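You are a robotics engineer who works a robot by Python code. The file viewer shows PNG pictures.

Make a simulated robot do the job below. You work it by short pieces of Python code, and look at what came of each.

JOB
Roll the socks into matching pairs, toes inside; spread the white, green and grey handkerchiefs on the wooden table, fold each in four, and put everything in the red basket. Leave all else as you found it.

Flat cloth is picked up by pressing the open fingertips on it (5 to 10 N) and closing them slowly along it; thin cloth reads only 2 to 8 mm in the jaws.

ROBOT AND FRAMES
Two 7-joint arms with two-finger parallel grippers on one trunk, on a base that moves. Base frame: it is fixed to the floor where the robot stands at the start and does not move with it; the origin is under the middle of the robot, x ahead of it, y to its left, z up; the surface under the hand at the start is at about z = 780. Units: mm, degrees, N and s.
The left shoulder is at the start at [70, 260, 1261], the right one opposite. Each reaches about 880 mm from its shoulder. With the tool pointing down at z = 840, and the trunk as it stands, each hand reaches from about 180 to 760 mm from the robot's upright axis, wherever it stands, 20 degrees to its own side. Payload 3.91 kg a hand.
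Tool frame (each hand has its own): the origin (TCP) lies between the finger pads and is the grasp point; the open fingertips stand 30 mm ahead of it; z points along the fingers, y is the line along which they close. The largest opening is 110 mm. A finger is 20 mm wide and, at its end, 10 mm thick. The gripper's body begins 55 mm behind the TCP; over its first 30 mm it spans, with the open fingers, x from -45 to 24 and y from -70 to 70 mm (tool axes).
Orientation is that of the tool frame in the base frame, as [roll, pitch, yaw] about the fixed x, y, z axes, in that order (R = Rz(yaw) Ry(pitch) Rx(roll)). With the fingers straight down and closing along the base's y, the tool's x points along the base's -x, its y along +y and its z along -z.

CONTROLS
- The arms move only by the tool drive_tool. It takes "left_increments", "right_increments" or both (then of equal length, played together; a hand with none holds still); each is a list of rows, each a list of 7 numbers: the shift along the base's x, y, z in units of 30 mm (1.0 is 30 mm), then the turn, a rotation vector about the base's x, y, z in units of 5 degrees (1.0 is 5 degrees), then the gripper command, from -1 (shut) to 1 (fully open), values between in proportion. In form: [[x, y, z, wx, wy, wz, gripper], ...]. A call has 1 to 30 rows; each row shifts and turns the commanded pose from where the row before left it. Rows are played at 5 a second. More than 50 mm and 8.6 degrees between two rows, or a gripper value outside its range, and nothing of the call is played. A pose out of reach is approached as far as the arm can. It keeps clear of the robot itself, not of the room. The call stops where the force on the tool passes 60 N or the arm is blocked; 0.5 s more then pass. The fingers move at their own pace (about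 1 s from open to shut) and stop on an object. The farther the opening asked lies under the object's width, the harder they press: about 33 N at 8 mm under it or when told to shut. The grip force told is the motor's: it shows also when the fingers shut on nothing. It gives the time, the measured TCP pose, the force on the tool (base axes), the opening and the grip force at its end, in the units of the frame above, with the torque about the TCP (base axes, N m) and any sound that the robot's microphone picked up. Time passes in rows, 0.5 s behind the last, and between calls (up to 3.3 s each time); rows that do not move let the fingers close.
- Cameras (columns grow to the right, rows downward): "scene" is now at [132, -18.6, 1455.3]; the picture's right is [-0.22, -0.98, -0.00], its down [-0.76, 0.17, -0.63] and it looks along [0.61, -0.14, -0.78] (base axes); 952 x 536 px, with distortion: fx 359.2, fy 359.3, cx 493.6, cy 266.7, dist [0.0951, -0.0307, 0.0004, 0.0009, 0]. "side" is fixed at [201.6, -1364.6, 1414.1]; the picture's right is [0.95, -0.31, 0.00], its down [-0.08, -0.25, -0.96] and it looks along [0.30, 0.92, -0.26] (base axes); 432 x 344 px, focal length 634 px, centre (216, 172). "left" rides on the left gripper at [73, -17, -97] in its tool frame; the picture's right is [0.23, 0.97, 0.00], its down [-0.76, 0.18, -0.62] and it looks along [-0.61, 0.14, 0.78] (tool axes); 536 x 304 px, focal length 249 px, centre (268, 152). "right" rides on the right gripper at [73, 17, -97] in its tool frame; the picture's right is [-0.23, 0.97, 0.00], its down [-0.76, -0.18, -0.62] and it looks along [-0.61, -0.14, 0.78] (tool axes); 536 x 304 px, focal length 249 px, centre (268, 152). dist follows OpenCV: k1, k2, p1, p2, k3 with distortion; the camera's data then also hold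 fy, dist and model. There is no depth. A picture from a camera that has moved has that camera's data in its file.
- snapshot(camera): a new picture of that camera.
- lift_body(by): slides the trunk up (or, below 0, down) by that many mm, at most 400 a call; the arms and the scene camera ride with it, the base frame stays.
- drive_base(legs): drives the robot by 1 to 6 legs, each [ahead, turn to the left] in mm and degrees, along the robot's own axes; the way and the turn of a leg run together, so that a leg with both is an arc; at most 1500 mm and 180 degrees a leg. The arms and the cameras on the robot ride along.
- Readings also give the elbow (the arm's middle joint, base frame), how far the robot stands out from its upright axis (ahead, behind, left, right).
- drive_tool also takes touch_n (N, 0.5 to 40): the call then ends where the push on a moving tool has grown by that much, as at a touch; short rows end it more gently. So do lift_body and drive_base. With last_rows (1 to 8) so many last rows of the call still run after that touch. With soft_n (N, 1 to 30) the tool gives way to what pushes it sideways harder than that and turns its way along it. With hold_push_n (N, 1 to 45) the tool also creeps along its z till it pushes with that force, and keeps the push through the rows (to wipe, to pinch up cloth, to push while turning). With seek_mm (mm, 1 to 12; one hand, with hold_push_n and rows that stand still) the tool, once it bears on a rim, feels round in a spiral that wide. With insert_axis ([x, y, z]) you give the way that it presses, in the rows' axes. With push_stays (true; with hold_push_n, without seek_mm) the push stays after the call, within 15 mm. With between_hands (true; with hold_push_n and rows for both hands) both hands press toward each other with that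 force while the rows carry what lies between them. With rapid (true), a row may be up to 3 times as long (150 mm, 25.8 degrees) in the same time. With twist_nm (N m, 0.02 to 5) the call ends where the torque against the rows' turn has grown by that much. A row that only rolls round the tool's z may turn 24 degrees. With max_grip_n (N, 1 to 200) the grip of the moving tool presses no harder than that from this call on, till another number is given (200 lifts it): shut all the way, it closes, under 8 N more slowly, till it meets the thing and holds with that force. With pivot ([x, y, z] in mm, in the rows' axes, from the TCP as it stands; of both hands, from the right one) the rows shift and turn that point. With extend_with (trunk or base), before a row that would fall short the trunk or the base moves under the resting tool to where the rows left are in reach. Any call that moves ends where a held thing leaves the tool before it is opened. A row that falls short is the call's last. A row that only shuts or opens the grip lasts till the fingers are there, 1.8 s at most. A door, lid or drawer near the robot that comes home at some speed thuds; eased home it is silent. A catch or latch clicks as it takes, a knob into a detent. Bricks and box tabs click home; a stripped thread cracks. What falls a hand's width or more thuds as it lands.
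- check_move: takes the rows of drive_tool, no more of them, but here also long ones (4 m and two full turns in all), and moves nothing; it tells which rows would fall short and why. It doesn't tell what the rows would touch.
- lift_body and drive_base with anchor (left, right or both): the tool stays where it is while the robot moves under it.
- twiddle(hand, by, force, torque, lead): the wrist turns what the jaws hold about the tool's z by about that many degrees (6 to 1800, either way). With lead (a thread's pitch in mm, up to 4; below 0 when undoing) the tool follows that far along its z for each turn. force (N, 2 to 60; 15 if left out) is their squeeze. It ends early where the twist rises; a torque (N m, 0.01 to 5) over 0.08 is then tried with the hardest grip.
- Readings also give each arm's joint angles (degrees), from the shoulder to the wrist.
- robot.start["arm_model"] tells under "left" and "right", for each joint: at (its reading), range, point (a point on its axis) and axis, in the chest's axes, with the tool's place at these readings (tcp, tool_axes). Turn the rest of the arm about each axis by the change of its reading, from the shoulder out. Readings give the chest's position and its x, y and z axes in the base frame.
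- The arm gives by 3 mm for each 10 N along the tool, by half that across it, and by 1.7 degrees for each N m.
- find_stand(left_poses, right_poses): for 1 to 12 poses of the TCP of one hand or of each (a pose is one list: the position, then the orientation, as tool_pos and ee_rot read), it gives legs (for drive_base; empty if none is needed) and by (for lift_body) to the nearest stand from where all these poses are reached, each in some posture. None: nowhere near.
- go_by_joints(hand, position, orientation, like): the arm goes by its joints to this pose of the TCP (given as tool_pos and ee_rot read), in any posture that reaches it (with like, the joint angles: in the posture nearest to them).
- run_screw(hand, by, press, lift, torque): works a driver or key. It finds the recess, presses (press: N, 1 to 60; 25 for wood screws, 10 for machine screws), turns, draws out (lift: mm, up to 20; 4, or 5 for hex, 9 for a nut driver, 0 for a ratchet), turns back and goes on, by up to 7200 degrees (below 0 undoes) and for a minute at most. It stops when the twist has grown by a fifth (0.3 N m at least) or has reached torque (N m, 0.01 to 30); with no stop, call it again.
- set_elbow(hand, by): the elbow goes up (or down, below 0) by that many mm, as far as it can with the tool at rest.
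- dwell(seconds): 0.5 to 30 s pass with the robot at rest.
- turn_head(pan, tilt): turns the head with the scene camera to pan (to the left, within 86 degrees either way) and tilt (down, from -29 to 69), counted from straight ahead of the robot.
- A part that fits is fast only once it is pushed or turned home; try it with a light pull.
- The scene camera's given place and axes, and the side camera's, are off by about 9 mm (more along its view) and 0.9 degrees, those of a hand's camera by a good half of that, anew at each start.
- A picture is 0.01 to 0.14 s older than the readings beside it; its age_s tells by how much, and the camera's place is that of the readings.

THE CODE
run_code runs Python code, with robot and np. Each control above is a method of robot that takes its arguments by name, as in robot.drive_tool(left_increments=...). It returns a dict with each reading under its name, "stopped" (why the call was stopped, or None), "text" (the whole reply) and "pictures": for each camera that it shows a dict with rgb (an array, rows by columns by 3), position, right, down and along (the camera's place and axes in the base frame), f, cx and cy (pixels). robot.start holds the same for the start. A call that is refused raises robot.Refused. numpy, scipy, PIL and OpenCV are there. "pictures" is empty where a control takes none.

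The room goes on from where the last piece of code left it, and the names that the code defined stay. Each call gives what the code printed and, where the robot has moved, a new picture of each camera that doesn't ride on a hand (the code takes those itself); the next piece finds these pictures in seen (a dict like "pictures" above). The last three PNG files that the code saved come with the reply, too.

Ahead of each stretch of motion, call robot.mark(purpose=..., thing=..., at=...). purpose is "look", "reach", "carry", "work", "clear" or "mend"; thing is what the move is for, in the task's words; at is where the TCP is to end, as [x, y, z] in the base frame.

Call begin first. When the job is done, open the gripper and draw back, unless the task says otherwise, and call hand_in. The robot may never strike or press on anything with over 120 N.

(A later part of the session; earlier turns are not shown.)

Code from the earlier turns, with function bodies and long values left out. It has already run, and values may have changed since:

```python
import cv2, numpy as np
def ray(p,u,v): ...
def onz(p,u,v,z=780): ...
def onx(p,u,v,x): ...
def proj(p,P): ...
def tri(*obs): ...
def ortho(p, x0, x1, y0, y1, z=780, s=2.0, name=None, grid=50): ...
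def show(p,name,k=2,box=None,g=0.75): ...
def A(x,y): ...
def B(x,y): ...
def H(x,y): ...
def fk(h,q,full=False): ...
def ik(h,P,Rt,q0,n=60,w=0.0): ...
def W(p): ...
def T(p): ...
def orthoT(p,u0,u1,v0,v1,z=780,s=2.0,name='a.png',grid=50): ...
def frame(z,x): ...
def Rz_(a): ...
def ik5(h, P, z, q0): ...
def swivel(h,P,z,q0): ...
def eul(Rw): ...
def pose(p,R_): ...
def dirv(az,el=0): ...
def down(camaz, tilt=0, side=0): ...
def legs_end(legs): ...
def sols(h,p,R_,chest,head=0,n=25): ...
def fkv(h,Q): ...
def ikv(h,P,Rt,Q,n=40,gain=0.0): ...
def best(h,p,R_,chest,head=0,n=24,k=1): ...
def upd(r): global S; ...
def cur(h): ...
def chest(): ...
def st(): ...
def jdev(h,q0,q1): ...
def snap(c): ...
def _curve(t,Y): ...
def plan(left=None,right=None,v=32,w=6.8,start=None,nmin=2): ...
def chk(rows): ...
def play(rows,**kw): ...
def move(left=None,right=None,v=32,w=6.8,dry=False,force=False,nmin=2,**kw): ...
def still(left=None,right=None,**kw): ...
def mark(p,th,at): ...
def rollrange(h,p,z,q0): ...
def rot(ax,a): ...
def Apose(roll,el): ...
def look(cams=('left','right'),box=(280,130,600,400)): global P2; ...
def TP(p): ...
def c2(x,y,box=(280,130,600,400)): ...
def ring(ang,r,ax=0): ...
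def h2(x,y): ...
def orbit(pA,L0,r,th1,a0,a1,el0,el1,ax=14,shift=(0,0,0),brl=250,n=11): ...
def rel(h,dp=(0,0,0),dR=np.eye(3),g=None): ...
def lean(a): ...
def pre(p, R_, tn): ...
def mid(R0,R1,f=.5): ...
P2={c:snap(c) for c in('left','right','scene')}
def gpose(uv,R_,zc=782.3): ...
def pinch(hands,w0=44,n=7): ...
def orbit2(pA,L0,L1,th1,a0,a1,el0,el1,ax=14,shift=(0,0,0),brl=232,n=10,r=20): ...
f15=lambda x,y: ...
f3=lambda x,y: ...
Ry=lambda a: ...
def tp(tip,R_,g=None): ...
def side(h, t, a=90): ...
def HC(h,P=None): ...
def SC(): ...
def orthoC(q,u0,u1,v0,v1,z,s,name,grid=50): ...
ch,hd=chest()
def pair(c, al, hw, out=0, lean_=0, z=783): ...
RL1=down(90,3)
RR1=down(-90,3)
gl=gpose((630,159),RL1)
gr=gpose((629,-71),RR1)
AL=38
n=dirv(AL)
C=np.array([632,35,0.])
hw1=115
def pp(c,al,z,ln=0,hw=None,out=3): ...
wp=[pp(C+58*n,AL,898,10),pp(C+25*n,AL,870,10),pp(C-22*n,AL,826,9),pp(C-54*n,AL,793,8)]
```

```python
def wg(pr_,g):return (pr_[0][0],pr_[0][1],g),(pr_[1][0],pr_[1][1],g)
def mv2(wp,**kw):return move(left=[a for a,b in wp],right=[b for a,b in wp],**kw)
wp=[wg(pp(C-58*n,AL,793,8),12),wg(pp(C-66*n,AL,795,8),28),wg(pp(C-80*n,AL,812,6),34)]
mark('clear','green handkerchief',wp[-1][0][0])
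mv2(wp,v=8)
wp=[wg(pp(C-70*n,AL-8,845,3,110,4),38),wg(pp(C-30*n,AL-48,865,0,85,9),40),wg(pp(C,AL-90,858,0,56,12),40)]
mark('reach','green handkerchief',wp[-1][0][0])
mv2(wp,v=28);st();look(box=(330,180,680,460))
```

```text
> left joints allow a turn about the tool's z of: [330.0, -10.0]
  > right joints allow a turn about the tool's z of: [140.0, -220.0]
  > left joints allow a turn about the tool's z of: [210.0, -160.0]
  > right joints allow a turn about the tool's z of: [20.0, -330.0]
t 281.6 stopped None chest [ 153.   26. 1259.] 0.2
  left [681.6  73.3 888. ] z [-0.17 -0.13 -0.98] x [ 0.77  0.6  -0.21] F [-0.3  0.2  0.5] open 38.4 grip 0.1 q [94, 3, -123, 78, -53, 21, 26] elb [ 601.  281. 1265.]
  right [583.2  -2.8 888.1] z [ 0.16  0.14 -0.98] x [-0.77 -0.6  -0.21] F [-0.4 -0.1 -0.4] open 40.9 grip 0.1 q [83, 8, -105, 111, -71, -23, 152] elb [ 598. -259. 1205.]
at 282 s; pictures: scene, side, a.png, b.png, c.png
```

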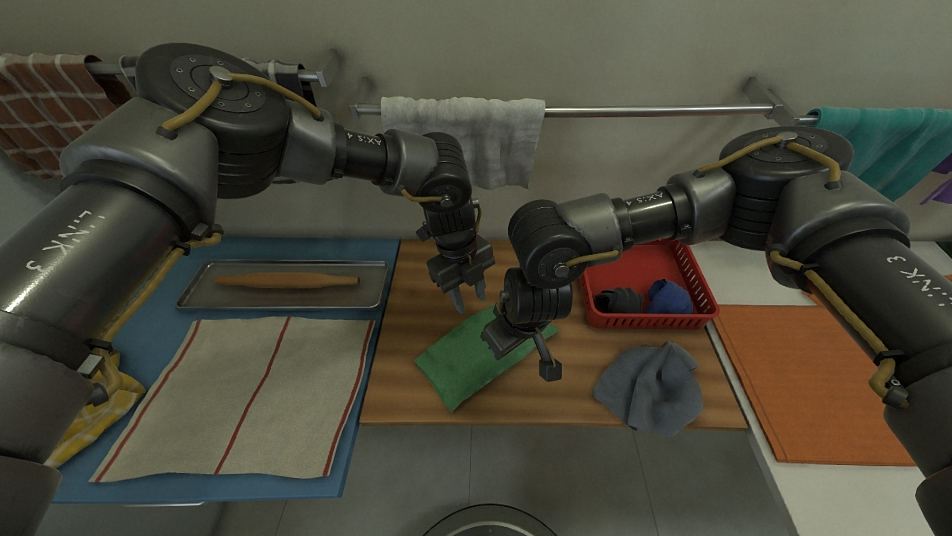

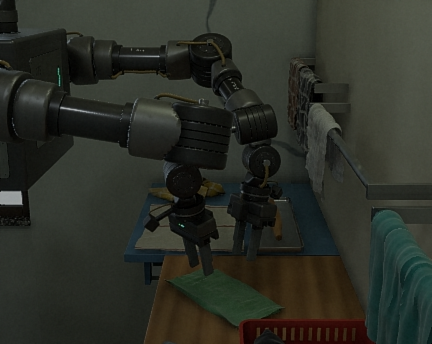

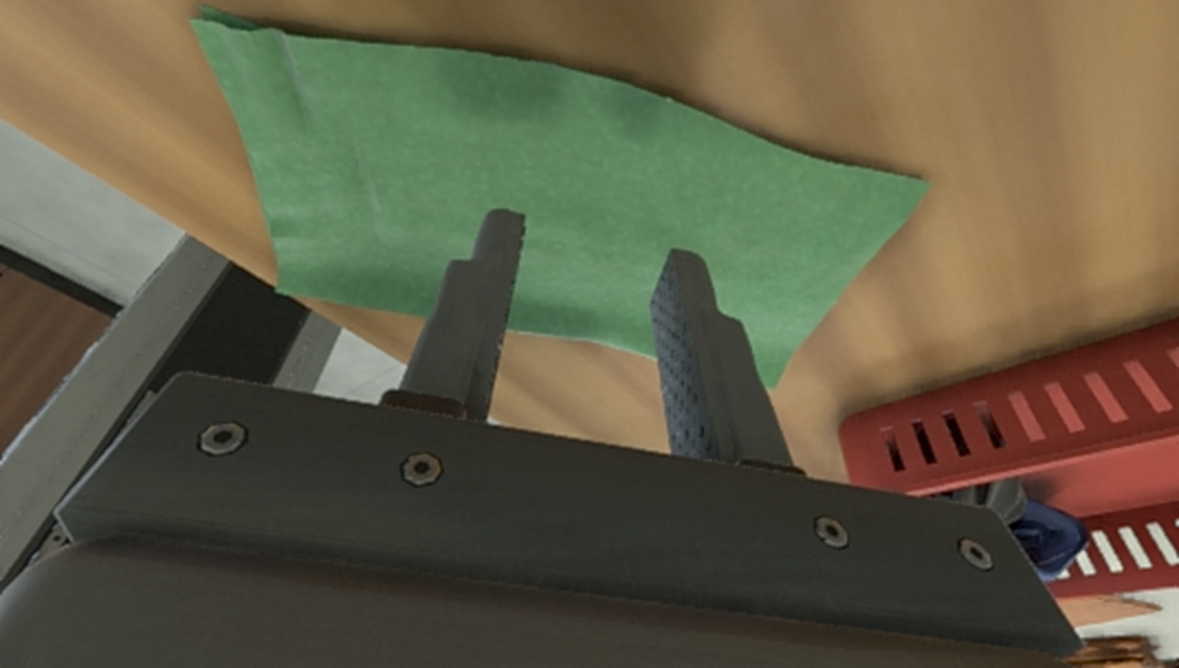

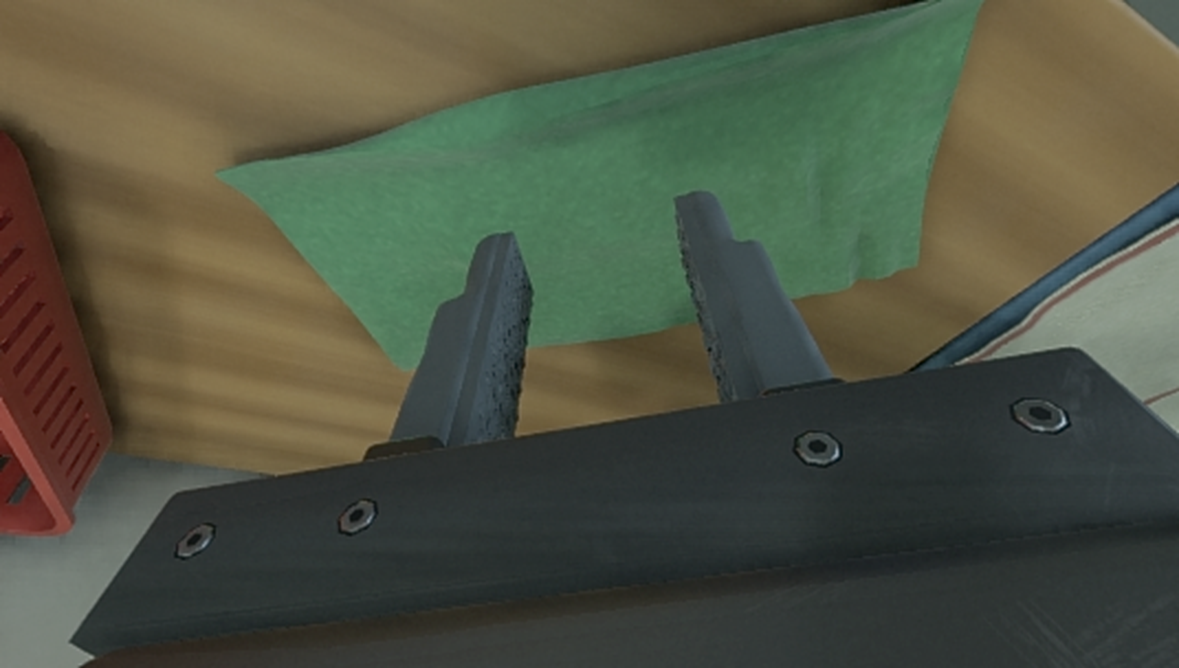

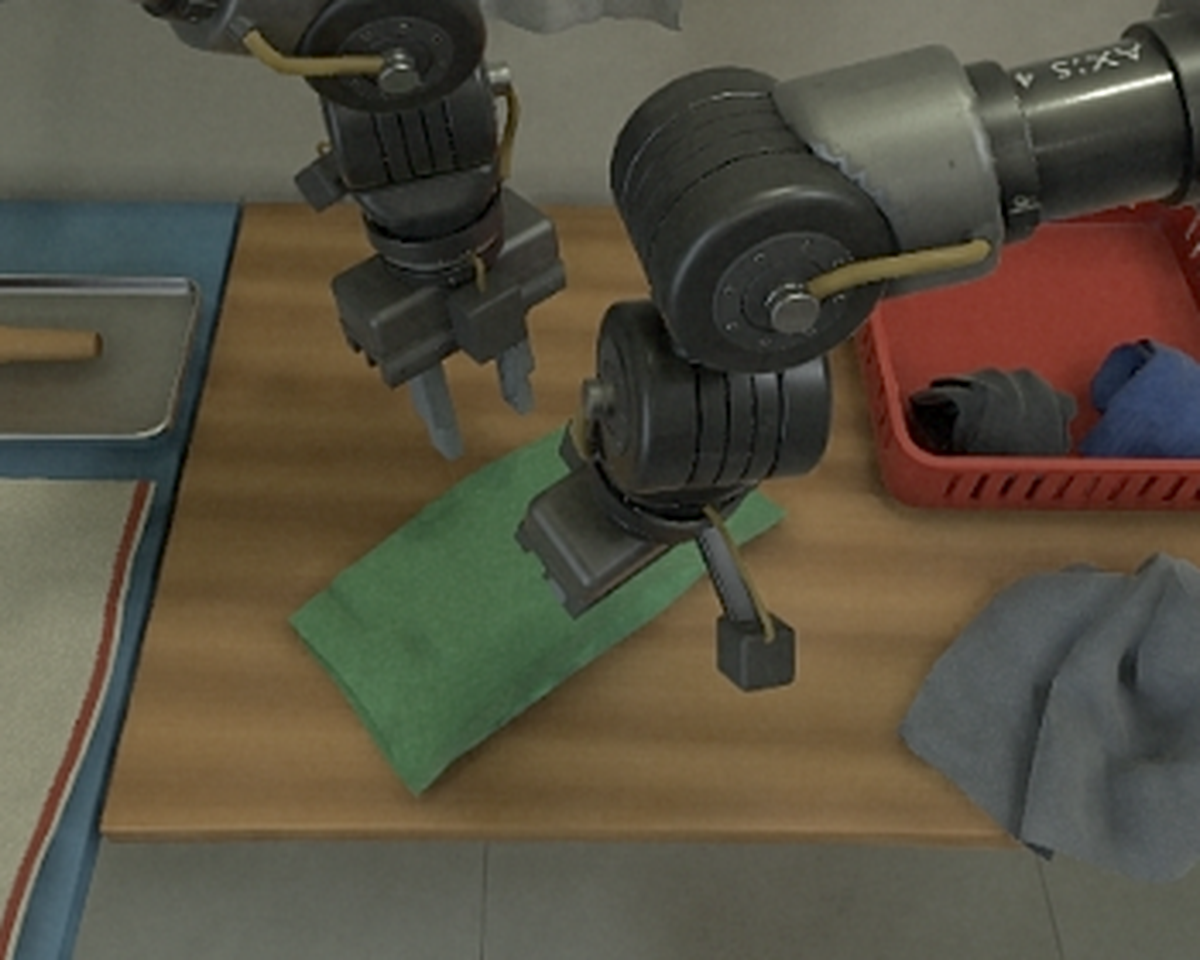

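```python
def RF(q,C,al):
    Q=Rz_(-al);o=dict(q);o['position']=Q@(q['position']-np.array([C[0],C[1],0]))
    for k in('right','down','along'):o[k]=Q@q[k]
    return o
l,r=RF(HC('left'),C,AL),RF(HC('right'),C,AL)
for nm,q,pts in(('left',l,[(190,20),(203,6),(930,184),(777,387),(276,293),(600,76),(590,339)]),('right',r,[(216,172),(984,-5),(918,265),(403,369),(580,75),(620,338)])):
    print(nm,[onz(q,*h2(*p),786)[:2].round().tolist() for p in pts])
orthoC(l,-100,100,-160,160,786,3.2,'a.png',25);orthoC(r,-100,100,-160,160,786,3.2,'b.png',25);show(P2['side'],'c.png',8,(150,250,300,335))
```

```text
left [[57.0, 135.0], [62.0, 129.0], [63.0, -127.0], [-76.0, -137.0], [-73.0, 135.0], [72.0, 4.0], [-64.0, -24.0]]
right [[-65.0, -139.0], [-60.0, 129.0], [61.0, 136.0], [67.0, -132.0], [-67.0, 1.0], [74.0, -11.0]]
at 282 s; pictures: a.png, b.png, c.png
```

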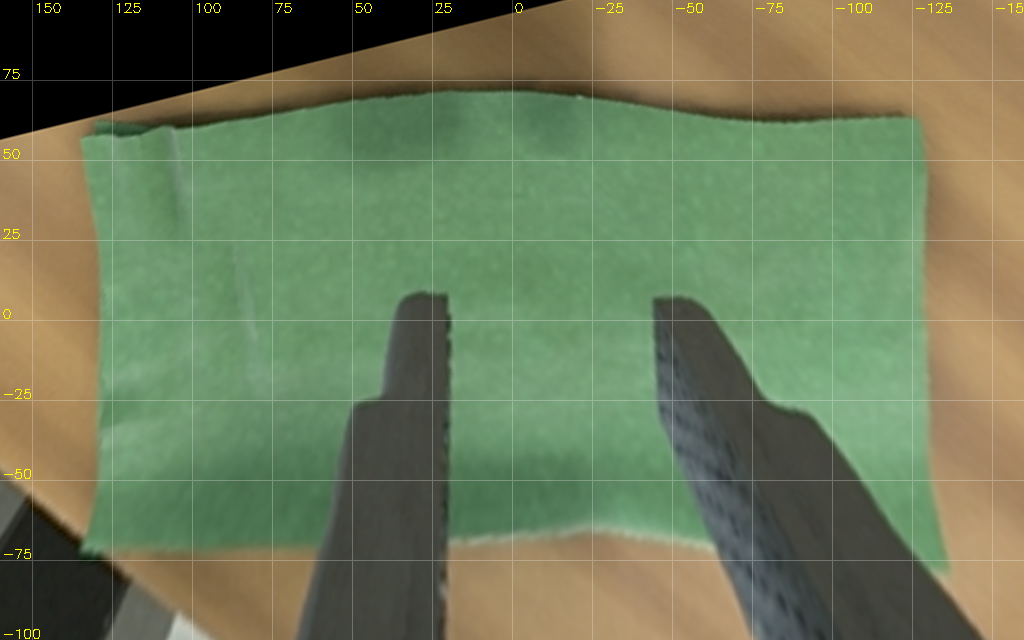

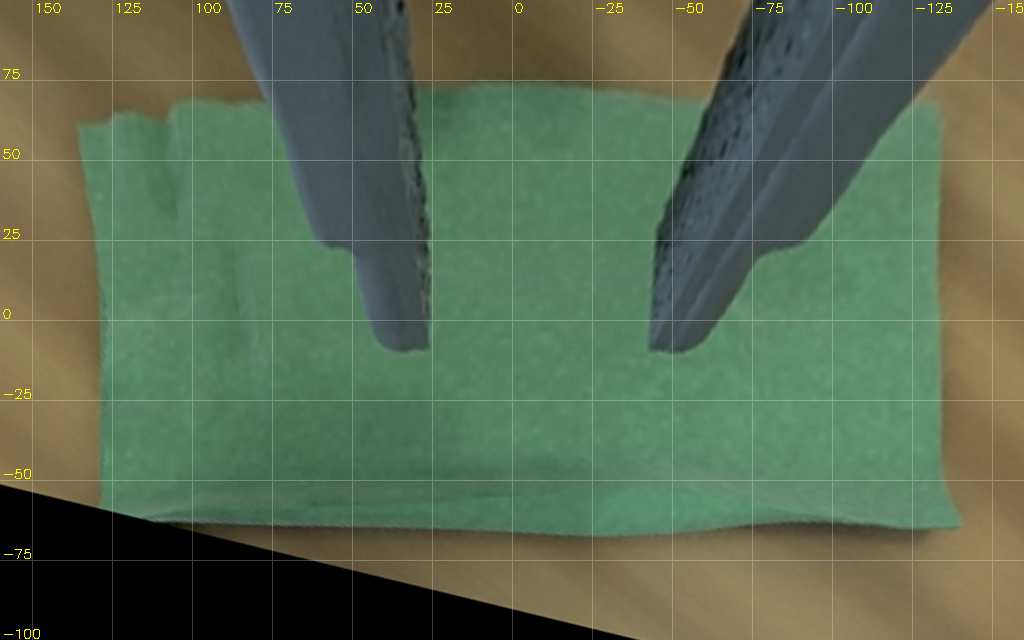

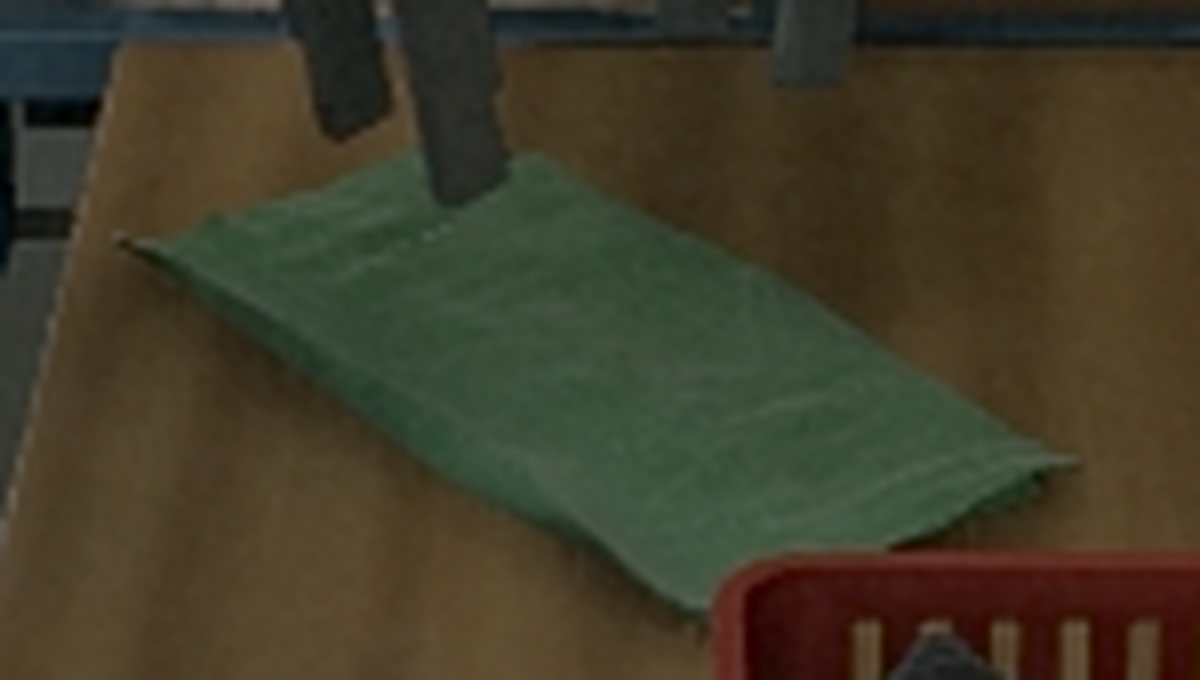

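```python
e=Rz_(AL)@np.array([0,1.,0])
a,b=pp(C,AL-90,786,0,45,10)
gl=gpose(C+45*n+1.5*e,a[1],785);gr=gpose(C-45*n-1.5*e,b[1],785)
mark('reach','green handkerchief',gl)
move(left=[(gl+[0,0,14],a[1],40),(gl+[0,0,0.5],a[1],40)],right=[(gr+[0,0,14],b[1],40),(gr+[0,0,0.5],b[1],40)],v=22);st()
mark('work','green handkerchief',gl)
pinch(['left','right'],w0=40,n=8);st();look(box=(330,180,680,460))
```

```text
> left joints allow a turn about the tool's z of: [210.0, -170.0]
  > right joints allow a turn about the tool's z of: [30.0, -330.0]
t 283.4 stopped None chest [ 153.   26. 1261.] 0.2
  left [670.4  67.3 816.5] z [-0.14 -0.11 -0.98] x [ 0.78  0.61 -0.18] F [-0.1  0.1  0.7] open 38.4 grip 0.1 q [86, 0, -127, 73, -49, 16, 25] elb [ 598.  261. 1216.]
  right [592.9   3.1 816.1] z [ 0.14  0.11 -0.98] x [-0.78 -0.6  -0.18] F [0.  0.  0.2] open 40.0 grip 0.1 q [75, 6, -108, 98, -66, -26, 141] elb [ 587. -247. 1154.]
  > left joints allow a turn about the tool's z of: [210.0, -170.0]
  > right joints allow a turn about the tool's z of: [40.0, -330.0]
t 291.2 stopped None chest [ 151.   26. 1261.] 0.2
  left [668.7  65.9 812.9] z [-0.13 -0.11 -0.99] x [ 0.78  0.6  -0.17] F [-0.3 -0.5  7.3] open 4.0 grip 7.7 q [86, 0, -127, 72, -48, 15, 25] elb [ 597.  260. 1212.]
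  right [593.7   4.5 812.5] z [ 0.15  0.1  -0.98] x [-0.78 -0.6  -0.18] F [0.1 0.9 9.4] open 4.0 grip 9.0 q [75, 6, -108, 97, -66, -26, 141] elb [ 586. -244. 1150.]
at 291 s; pictures: scene, side, a.png, b.png, c.png
```

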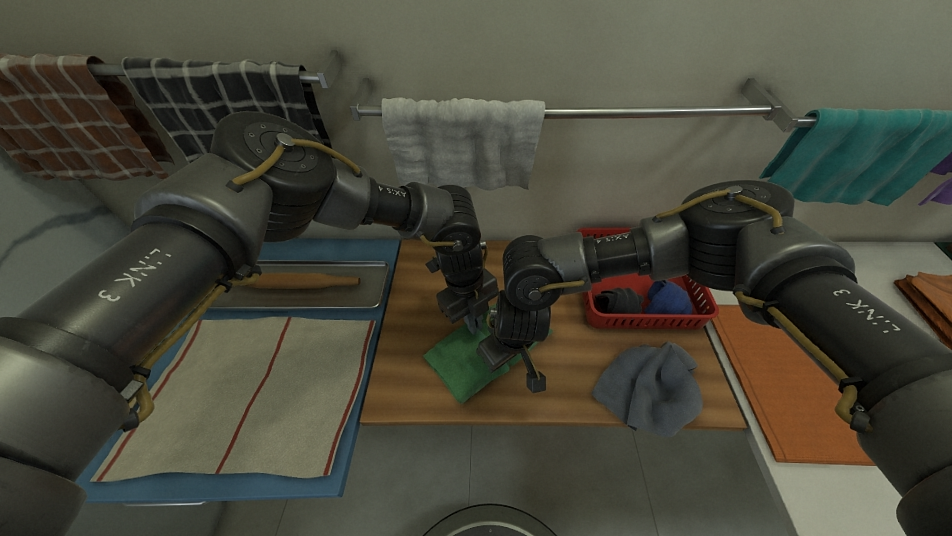

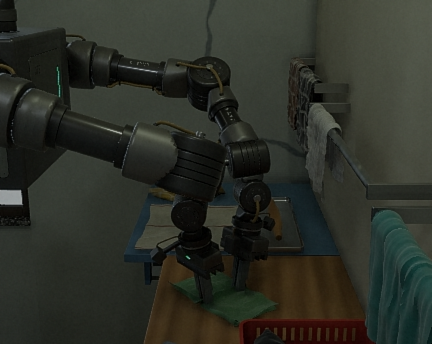

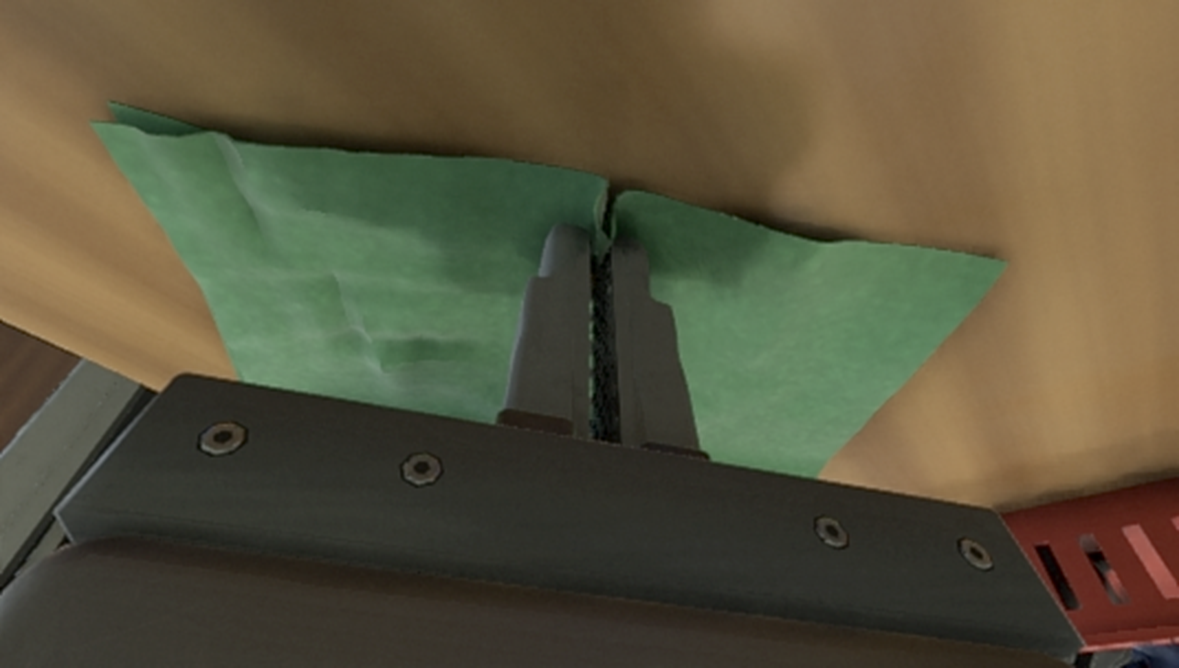

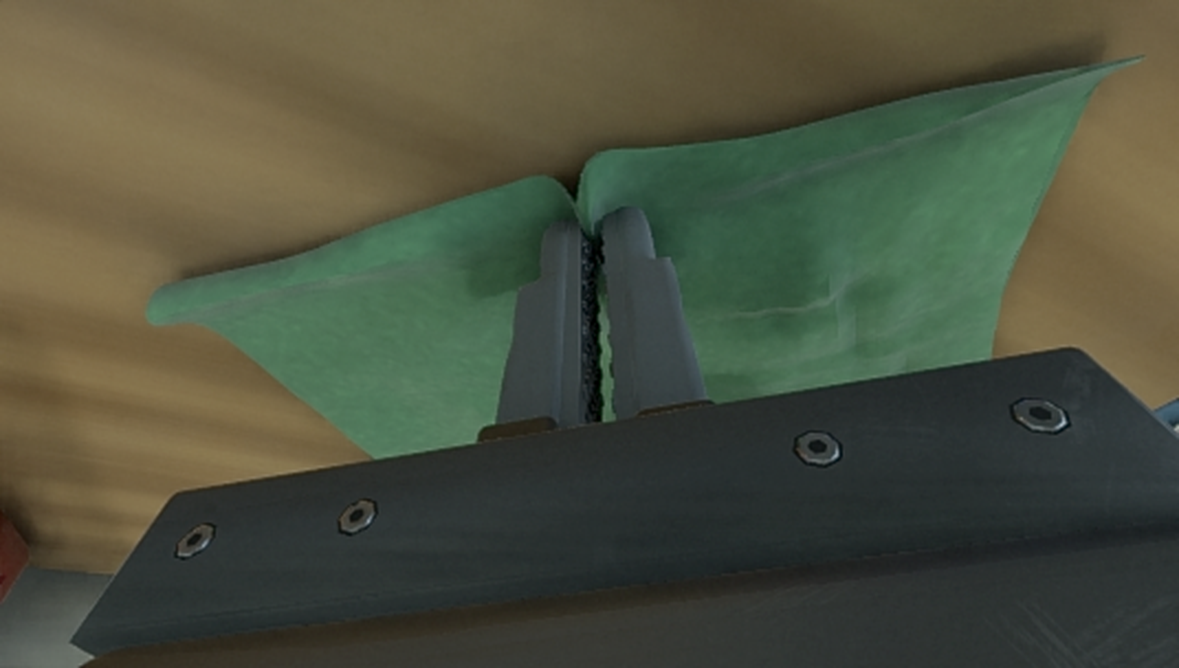

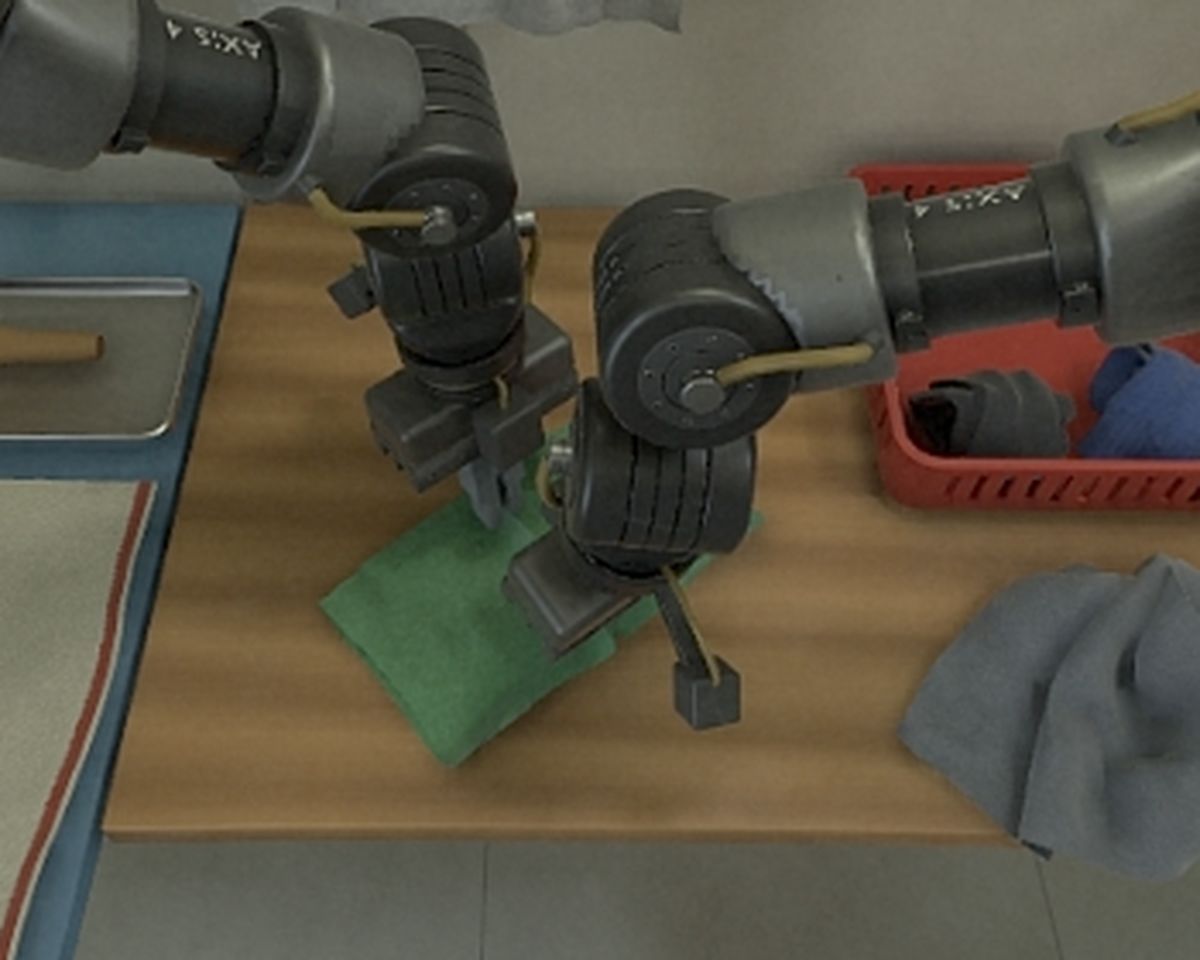

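```python
A2=-15;n2=dirv(A2);C2=np.array([640,5,0.]);hw2=44.5
def p2(c,al,z,ln=0):return pair(c,al,hw2,10,ln,z)
wp=[p2(C,AL-90,818),p2(C+[5,-3,0],AL-86,882,2),p2((672,8),-32,922,6),p2(C2+70*n2,A2,924,10)]
mark('work','green handkerchief',wp[-1][0][0])
mv2(wp,v=22);st();look(box=(330,180,680,460))
```

```text
> left joints allow a turn about the tool's z of: [250.0, -120.0]
  > right joints allow a turn about the tool's z of: [80.0, -280.0]
t 293.9 stopped None chest [ 153.   26. 1260.] 0.2
  left [716.3  36.6 949.2] z [ 0.12 -0.22 -0.97] x [ 0.28  0.94 -0.18] F [-0.4 -0.8 -0.1] open 3.7 grip 7.1 q [95, 6, -111, 85, -56, 3, 65] elb [ 600.  300. 1285.]
  right [690.3 -61.1 949.9] z [ 0.21  0.12 -0.97] x [-0.22 -0.96 -0.16] F [-0.2  0.7  0.3] open 2.2 grip 4.0 q [94, 16, -108, 101, -65, -10, 97] elb [ 595. -312. 1278.]
at 294 s; pictures: scene, side, a.png, b.png, c.png
```

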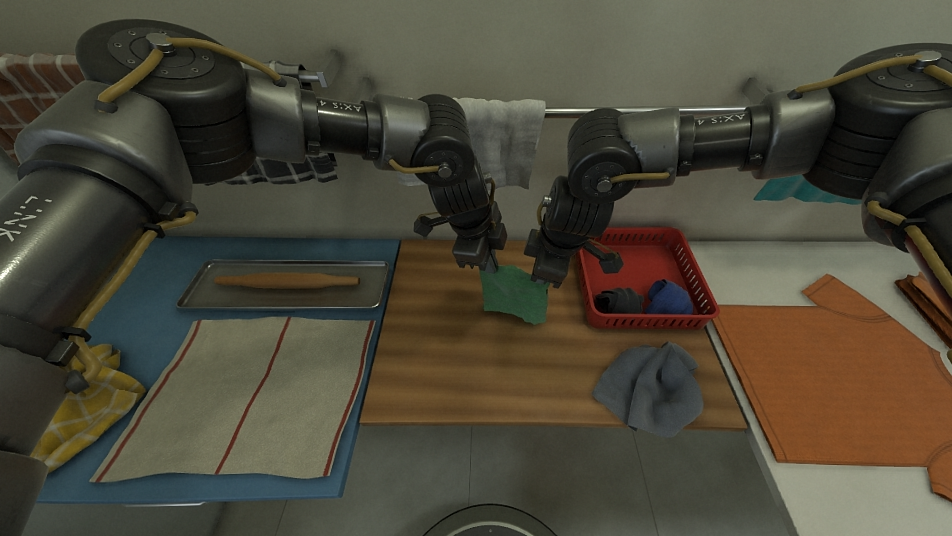

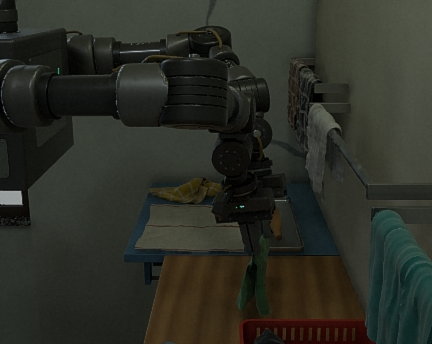

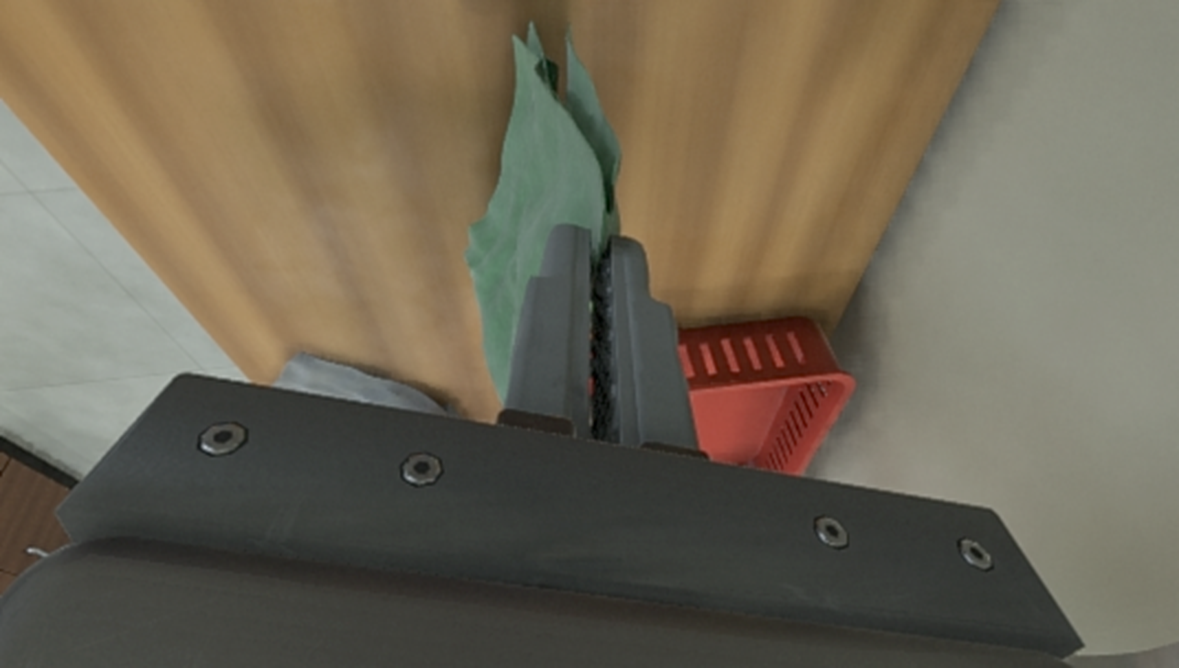

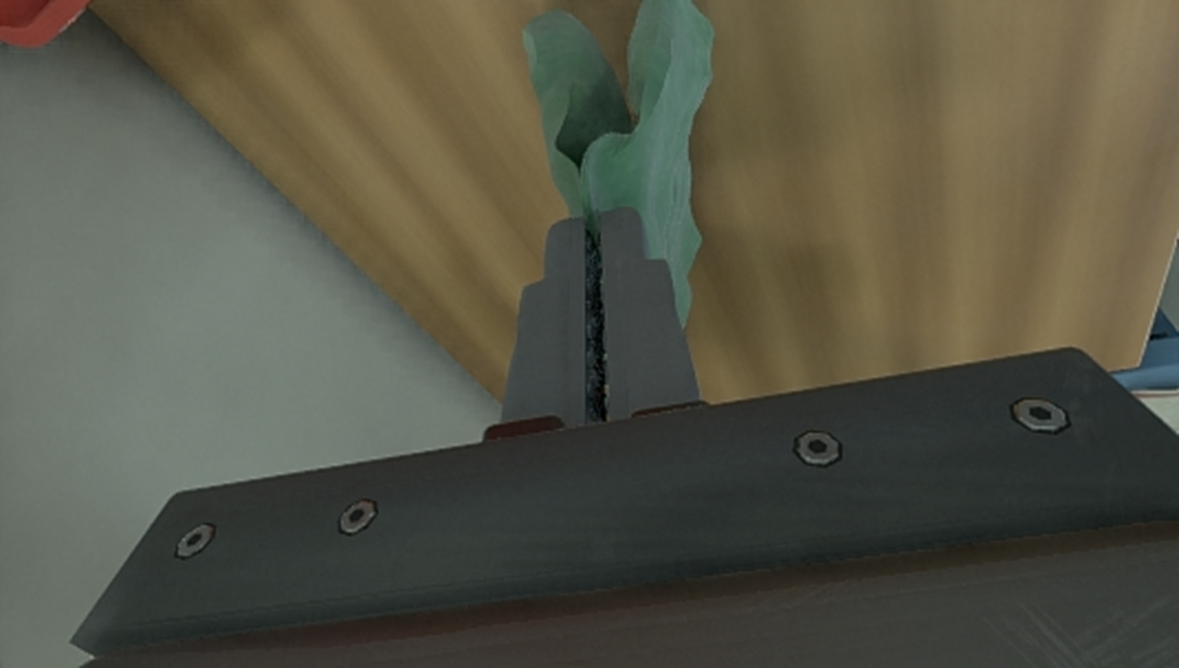

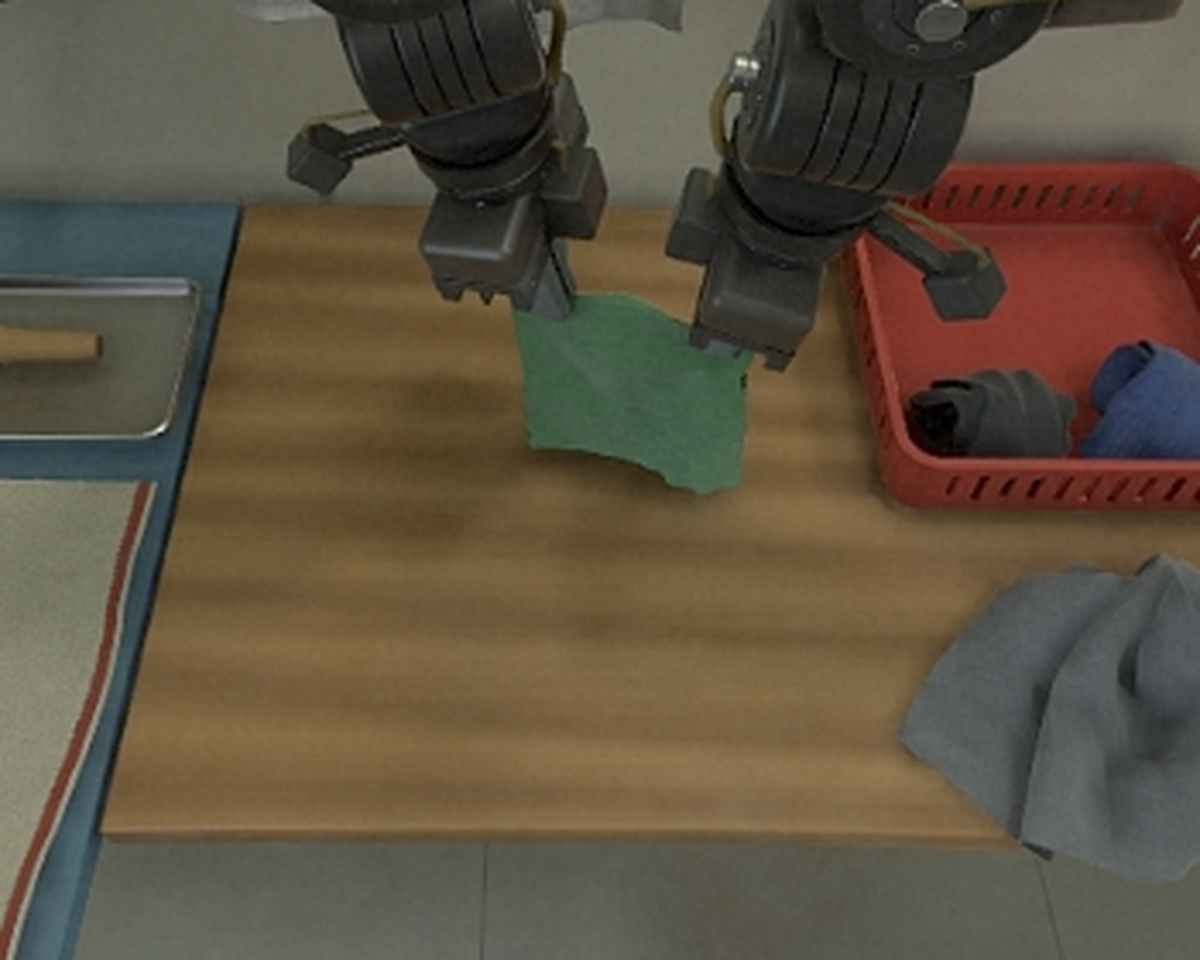

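```python
wp=[p2(C2+58*n2,A2,898,12),p2(C2+18*n2,A2,875,16),p2(C2-28*n2,A2,830,22),p2(C2-60*n2,A2,797,28)]
print([best(h,x[0],x[1],ch,hd) for h,x in zip(('left','right'),wp[-1])])
mark('work','green handkerchief',wp[-1][0][0])
mv2(wp,v=16);st();look(box=(330,180,680,460))
```

```text
[(30, [67, 19, -106, 114, -53, -52, 60]), (19, [20, 17, -65, 118, -2, -96, -8])]
  > left joints allow a turn about the tool's z of: [250.0, -120.0]
  > right joints allow a turn about the tool's z of: [30.0, -320.0]
t 296.9 stopped None chest [ 152.   27. 1259.] 0.2
  left [580.9  73.1 823.4] z [ 0.4  -0.29 -0.87] x [ 0.33  0.93 -0.15] F [-0.2 -0.6 -0.1] open 3.7 grip 6.9 q [79, 13, -122, 115, -42, -49, 68] elb [ 584.  349. 1168.]
  right [555.4 -23.  823. ] z [ 0.49  0.05 -0.87] x [-0.18 -0.97 -0.15] F [-0.2 -0.3  1.2] open 2.5 grip 5.1 q [81, -7, -128, 115, -76, -50, 142] elb [ 588. -165. 1179.]
at 297 s; pictures: scene, side, a.png, b.png, c.png
```

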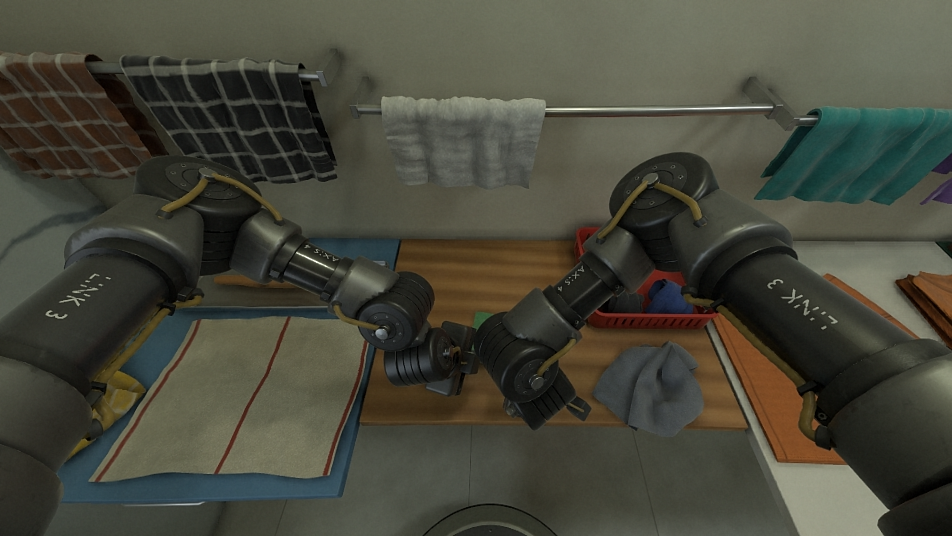

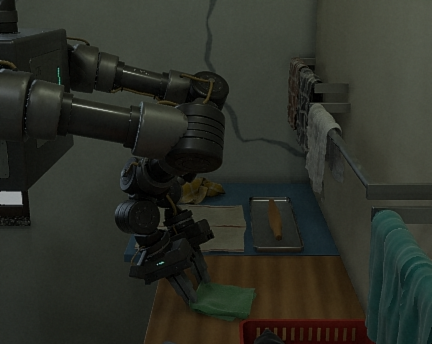

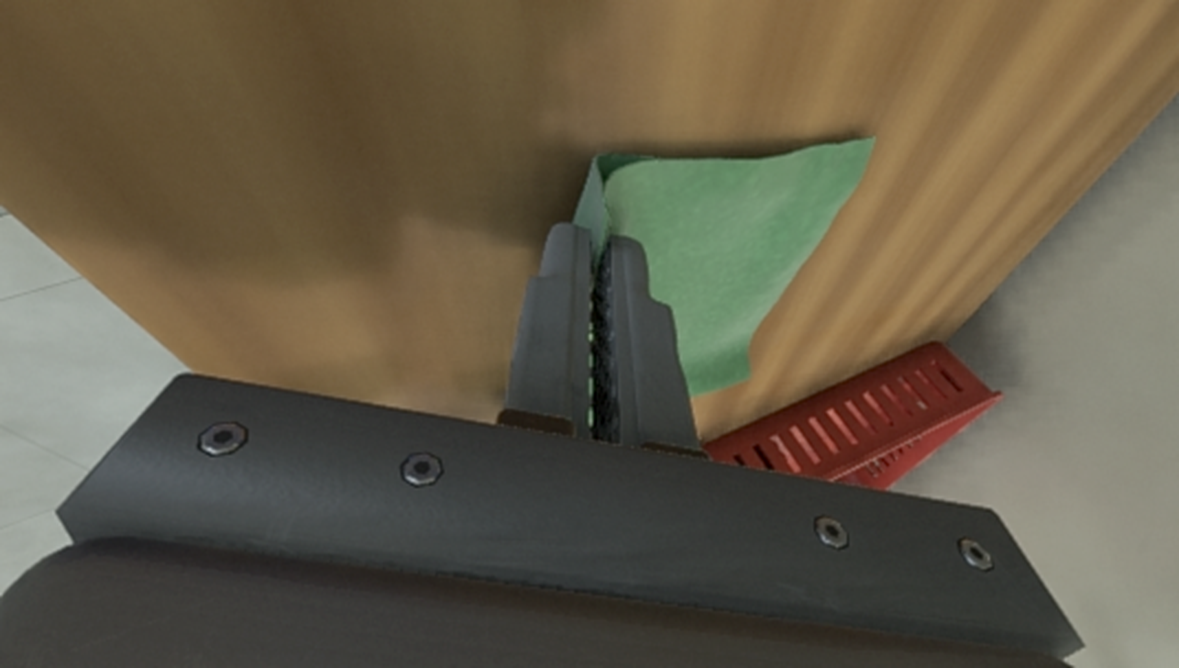

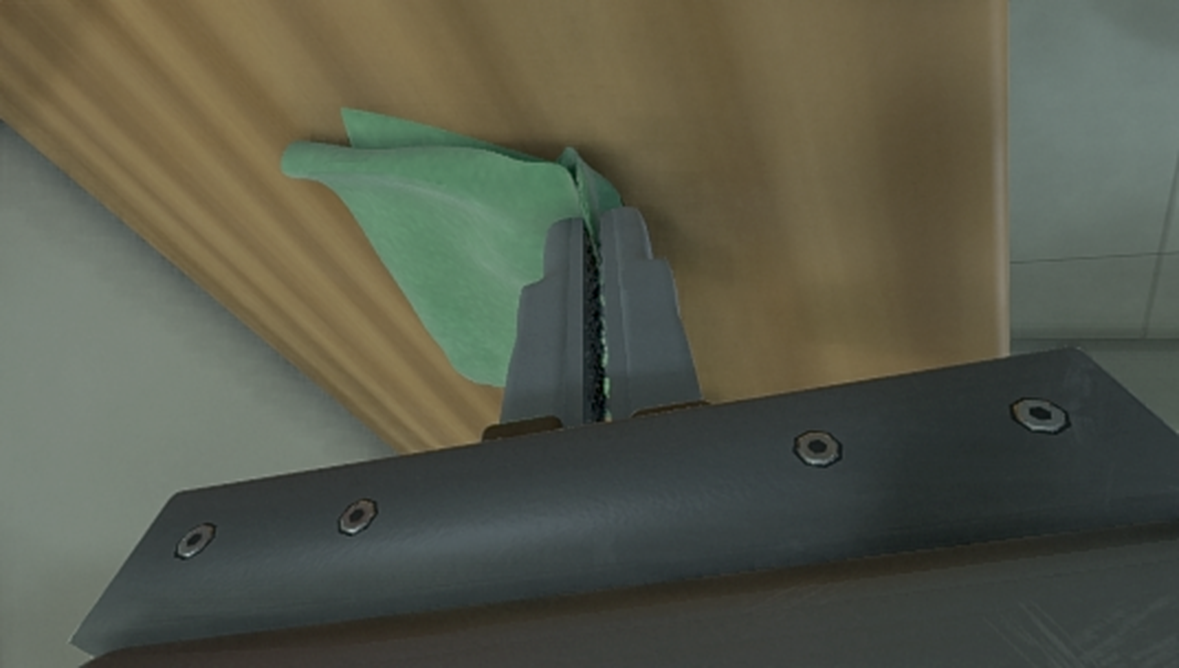

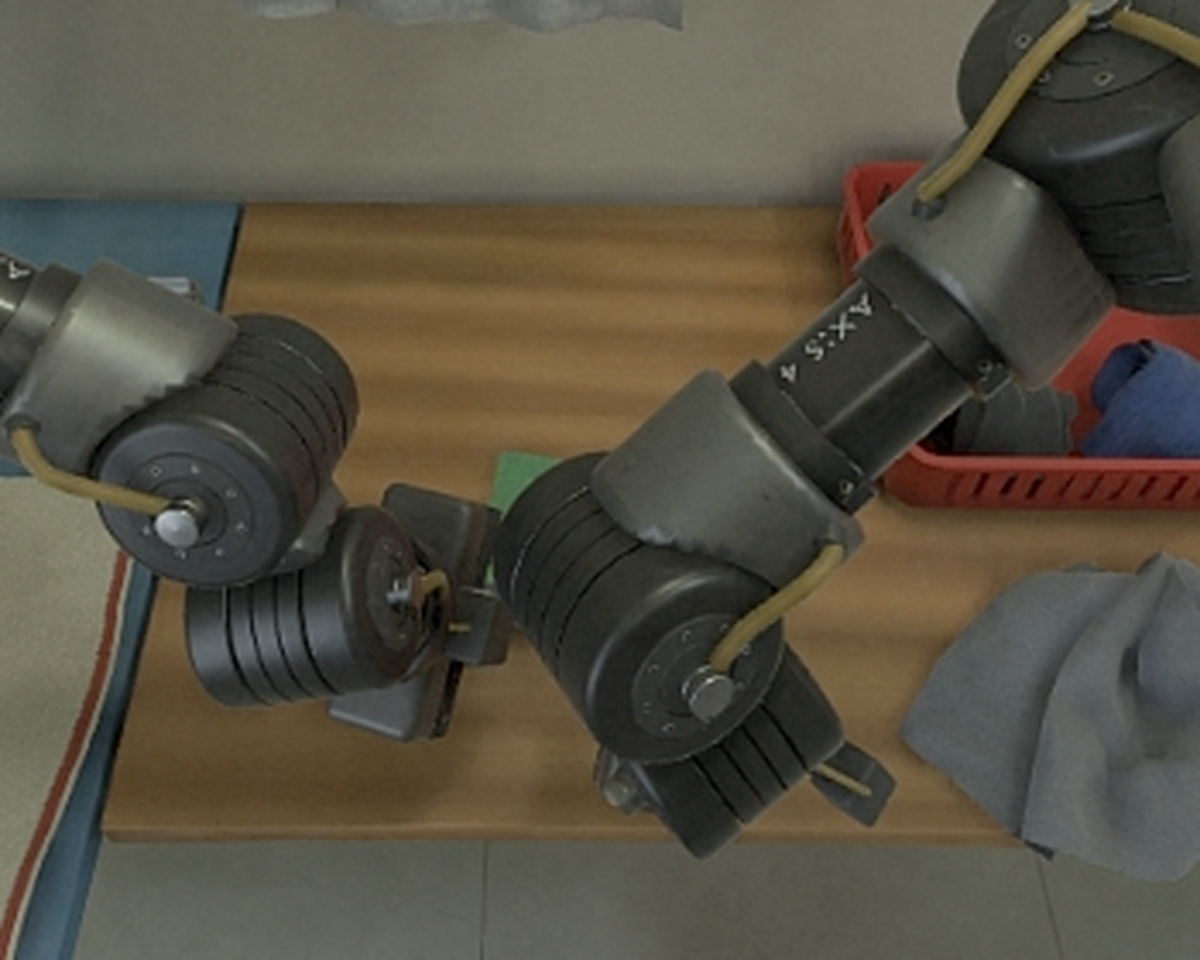

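```python
wp=[wg(p2(C2-64*n2,A2,797,28),12),wg(p2(C2-74*n2,A2,799,27),28),wg(p2(C2-92*n2,A2,815,24),34)]
mark('clear','green handkerchief',wp[-1][0][0])
mv2(wp,v=8)
RP=Rz_(A2)@down(-90,0)
L=[((565,100,880),down(70,15),40),((600,190,930),down(50,25),50)]
R=[((560,-5,872),mid(cur('right')[1],RP),40),tp(np.r_[(C2-62*n2)[:2],850],RP,40)]
mark('reach','green handkerchief',R[-1][0])
move(left=L,right=R,v=26);st();look(cams=('side','right'),box=(400,240,620,420))
```

```text
> left joints allow a turn about the tool's z of: [260.0, -100.0]
  > right joints allow a turn about the tool's z of: [20.0, -320.0]
  > left joints allow a turn about the tool's z of: [210.0, -140.0]
  > right joints allow a turn about the tool's z of: [60.0, -300.0]
t 300.7 stopped None chest [ 153.   26. 1260.] 0.2
  left [599.9 190.1 930.1] z [-0.27 -0.33 -0.91] x [ 0.58  0.69 -0.42] F [-0.1  0.1  0.5] open 49.9 grip 0.1 q [96, 31, -120, 106, -49, 19, 35] elb [ 558.  459. 1283.]
  right [579.3  21.1 879.7] z [-0. -0. -1.] x [-0.26 -0.97  0.  ] F [-0.2 -0.4 -0.2] open 39.7 grip 0.0 q [88, -2, -113, 99, -68, -5, 115] elb [ 600. -193. 1238.]
at 301 s; pictures: scene, side, a.png, b.png, c.png
```

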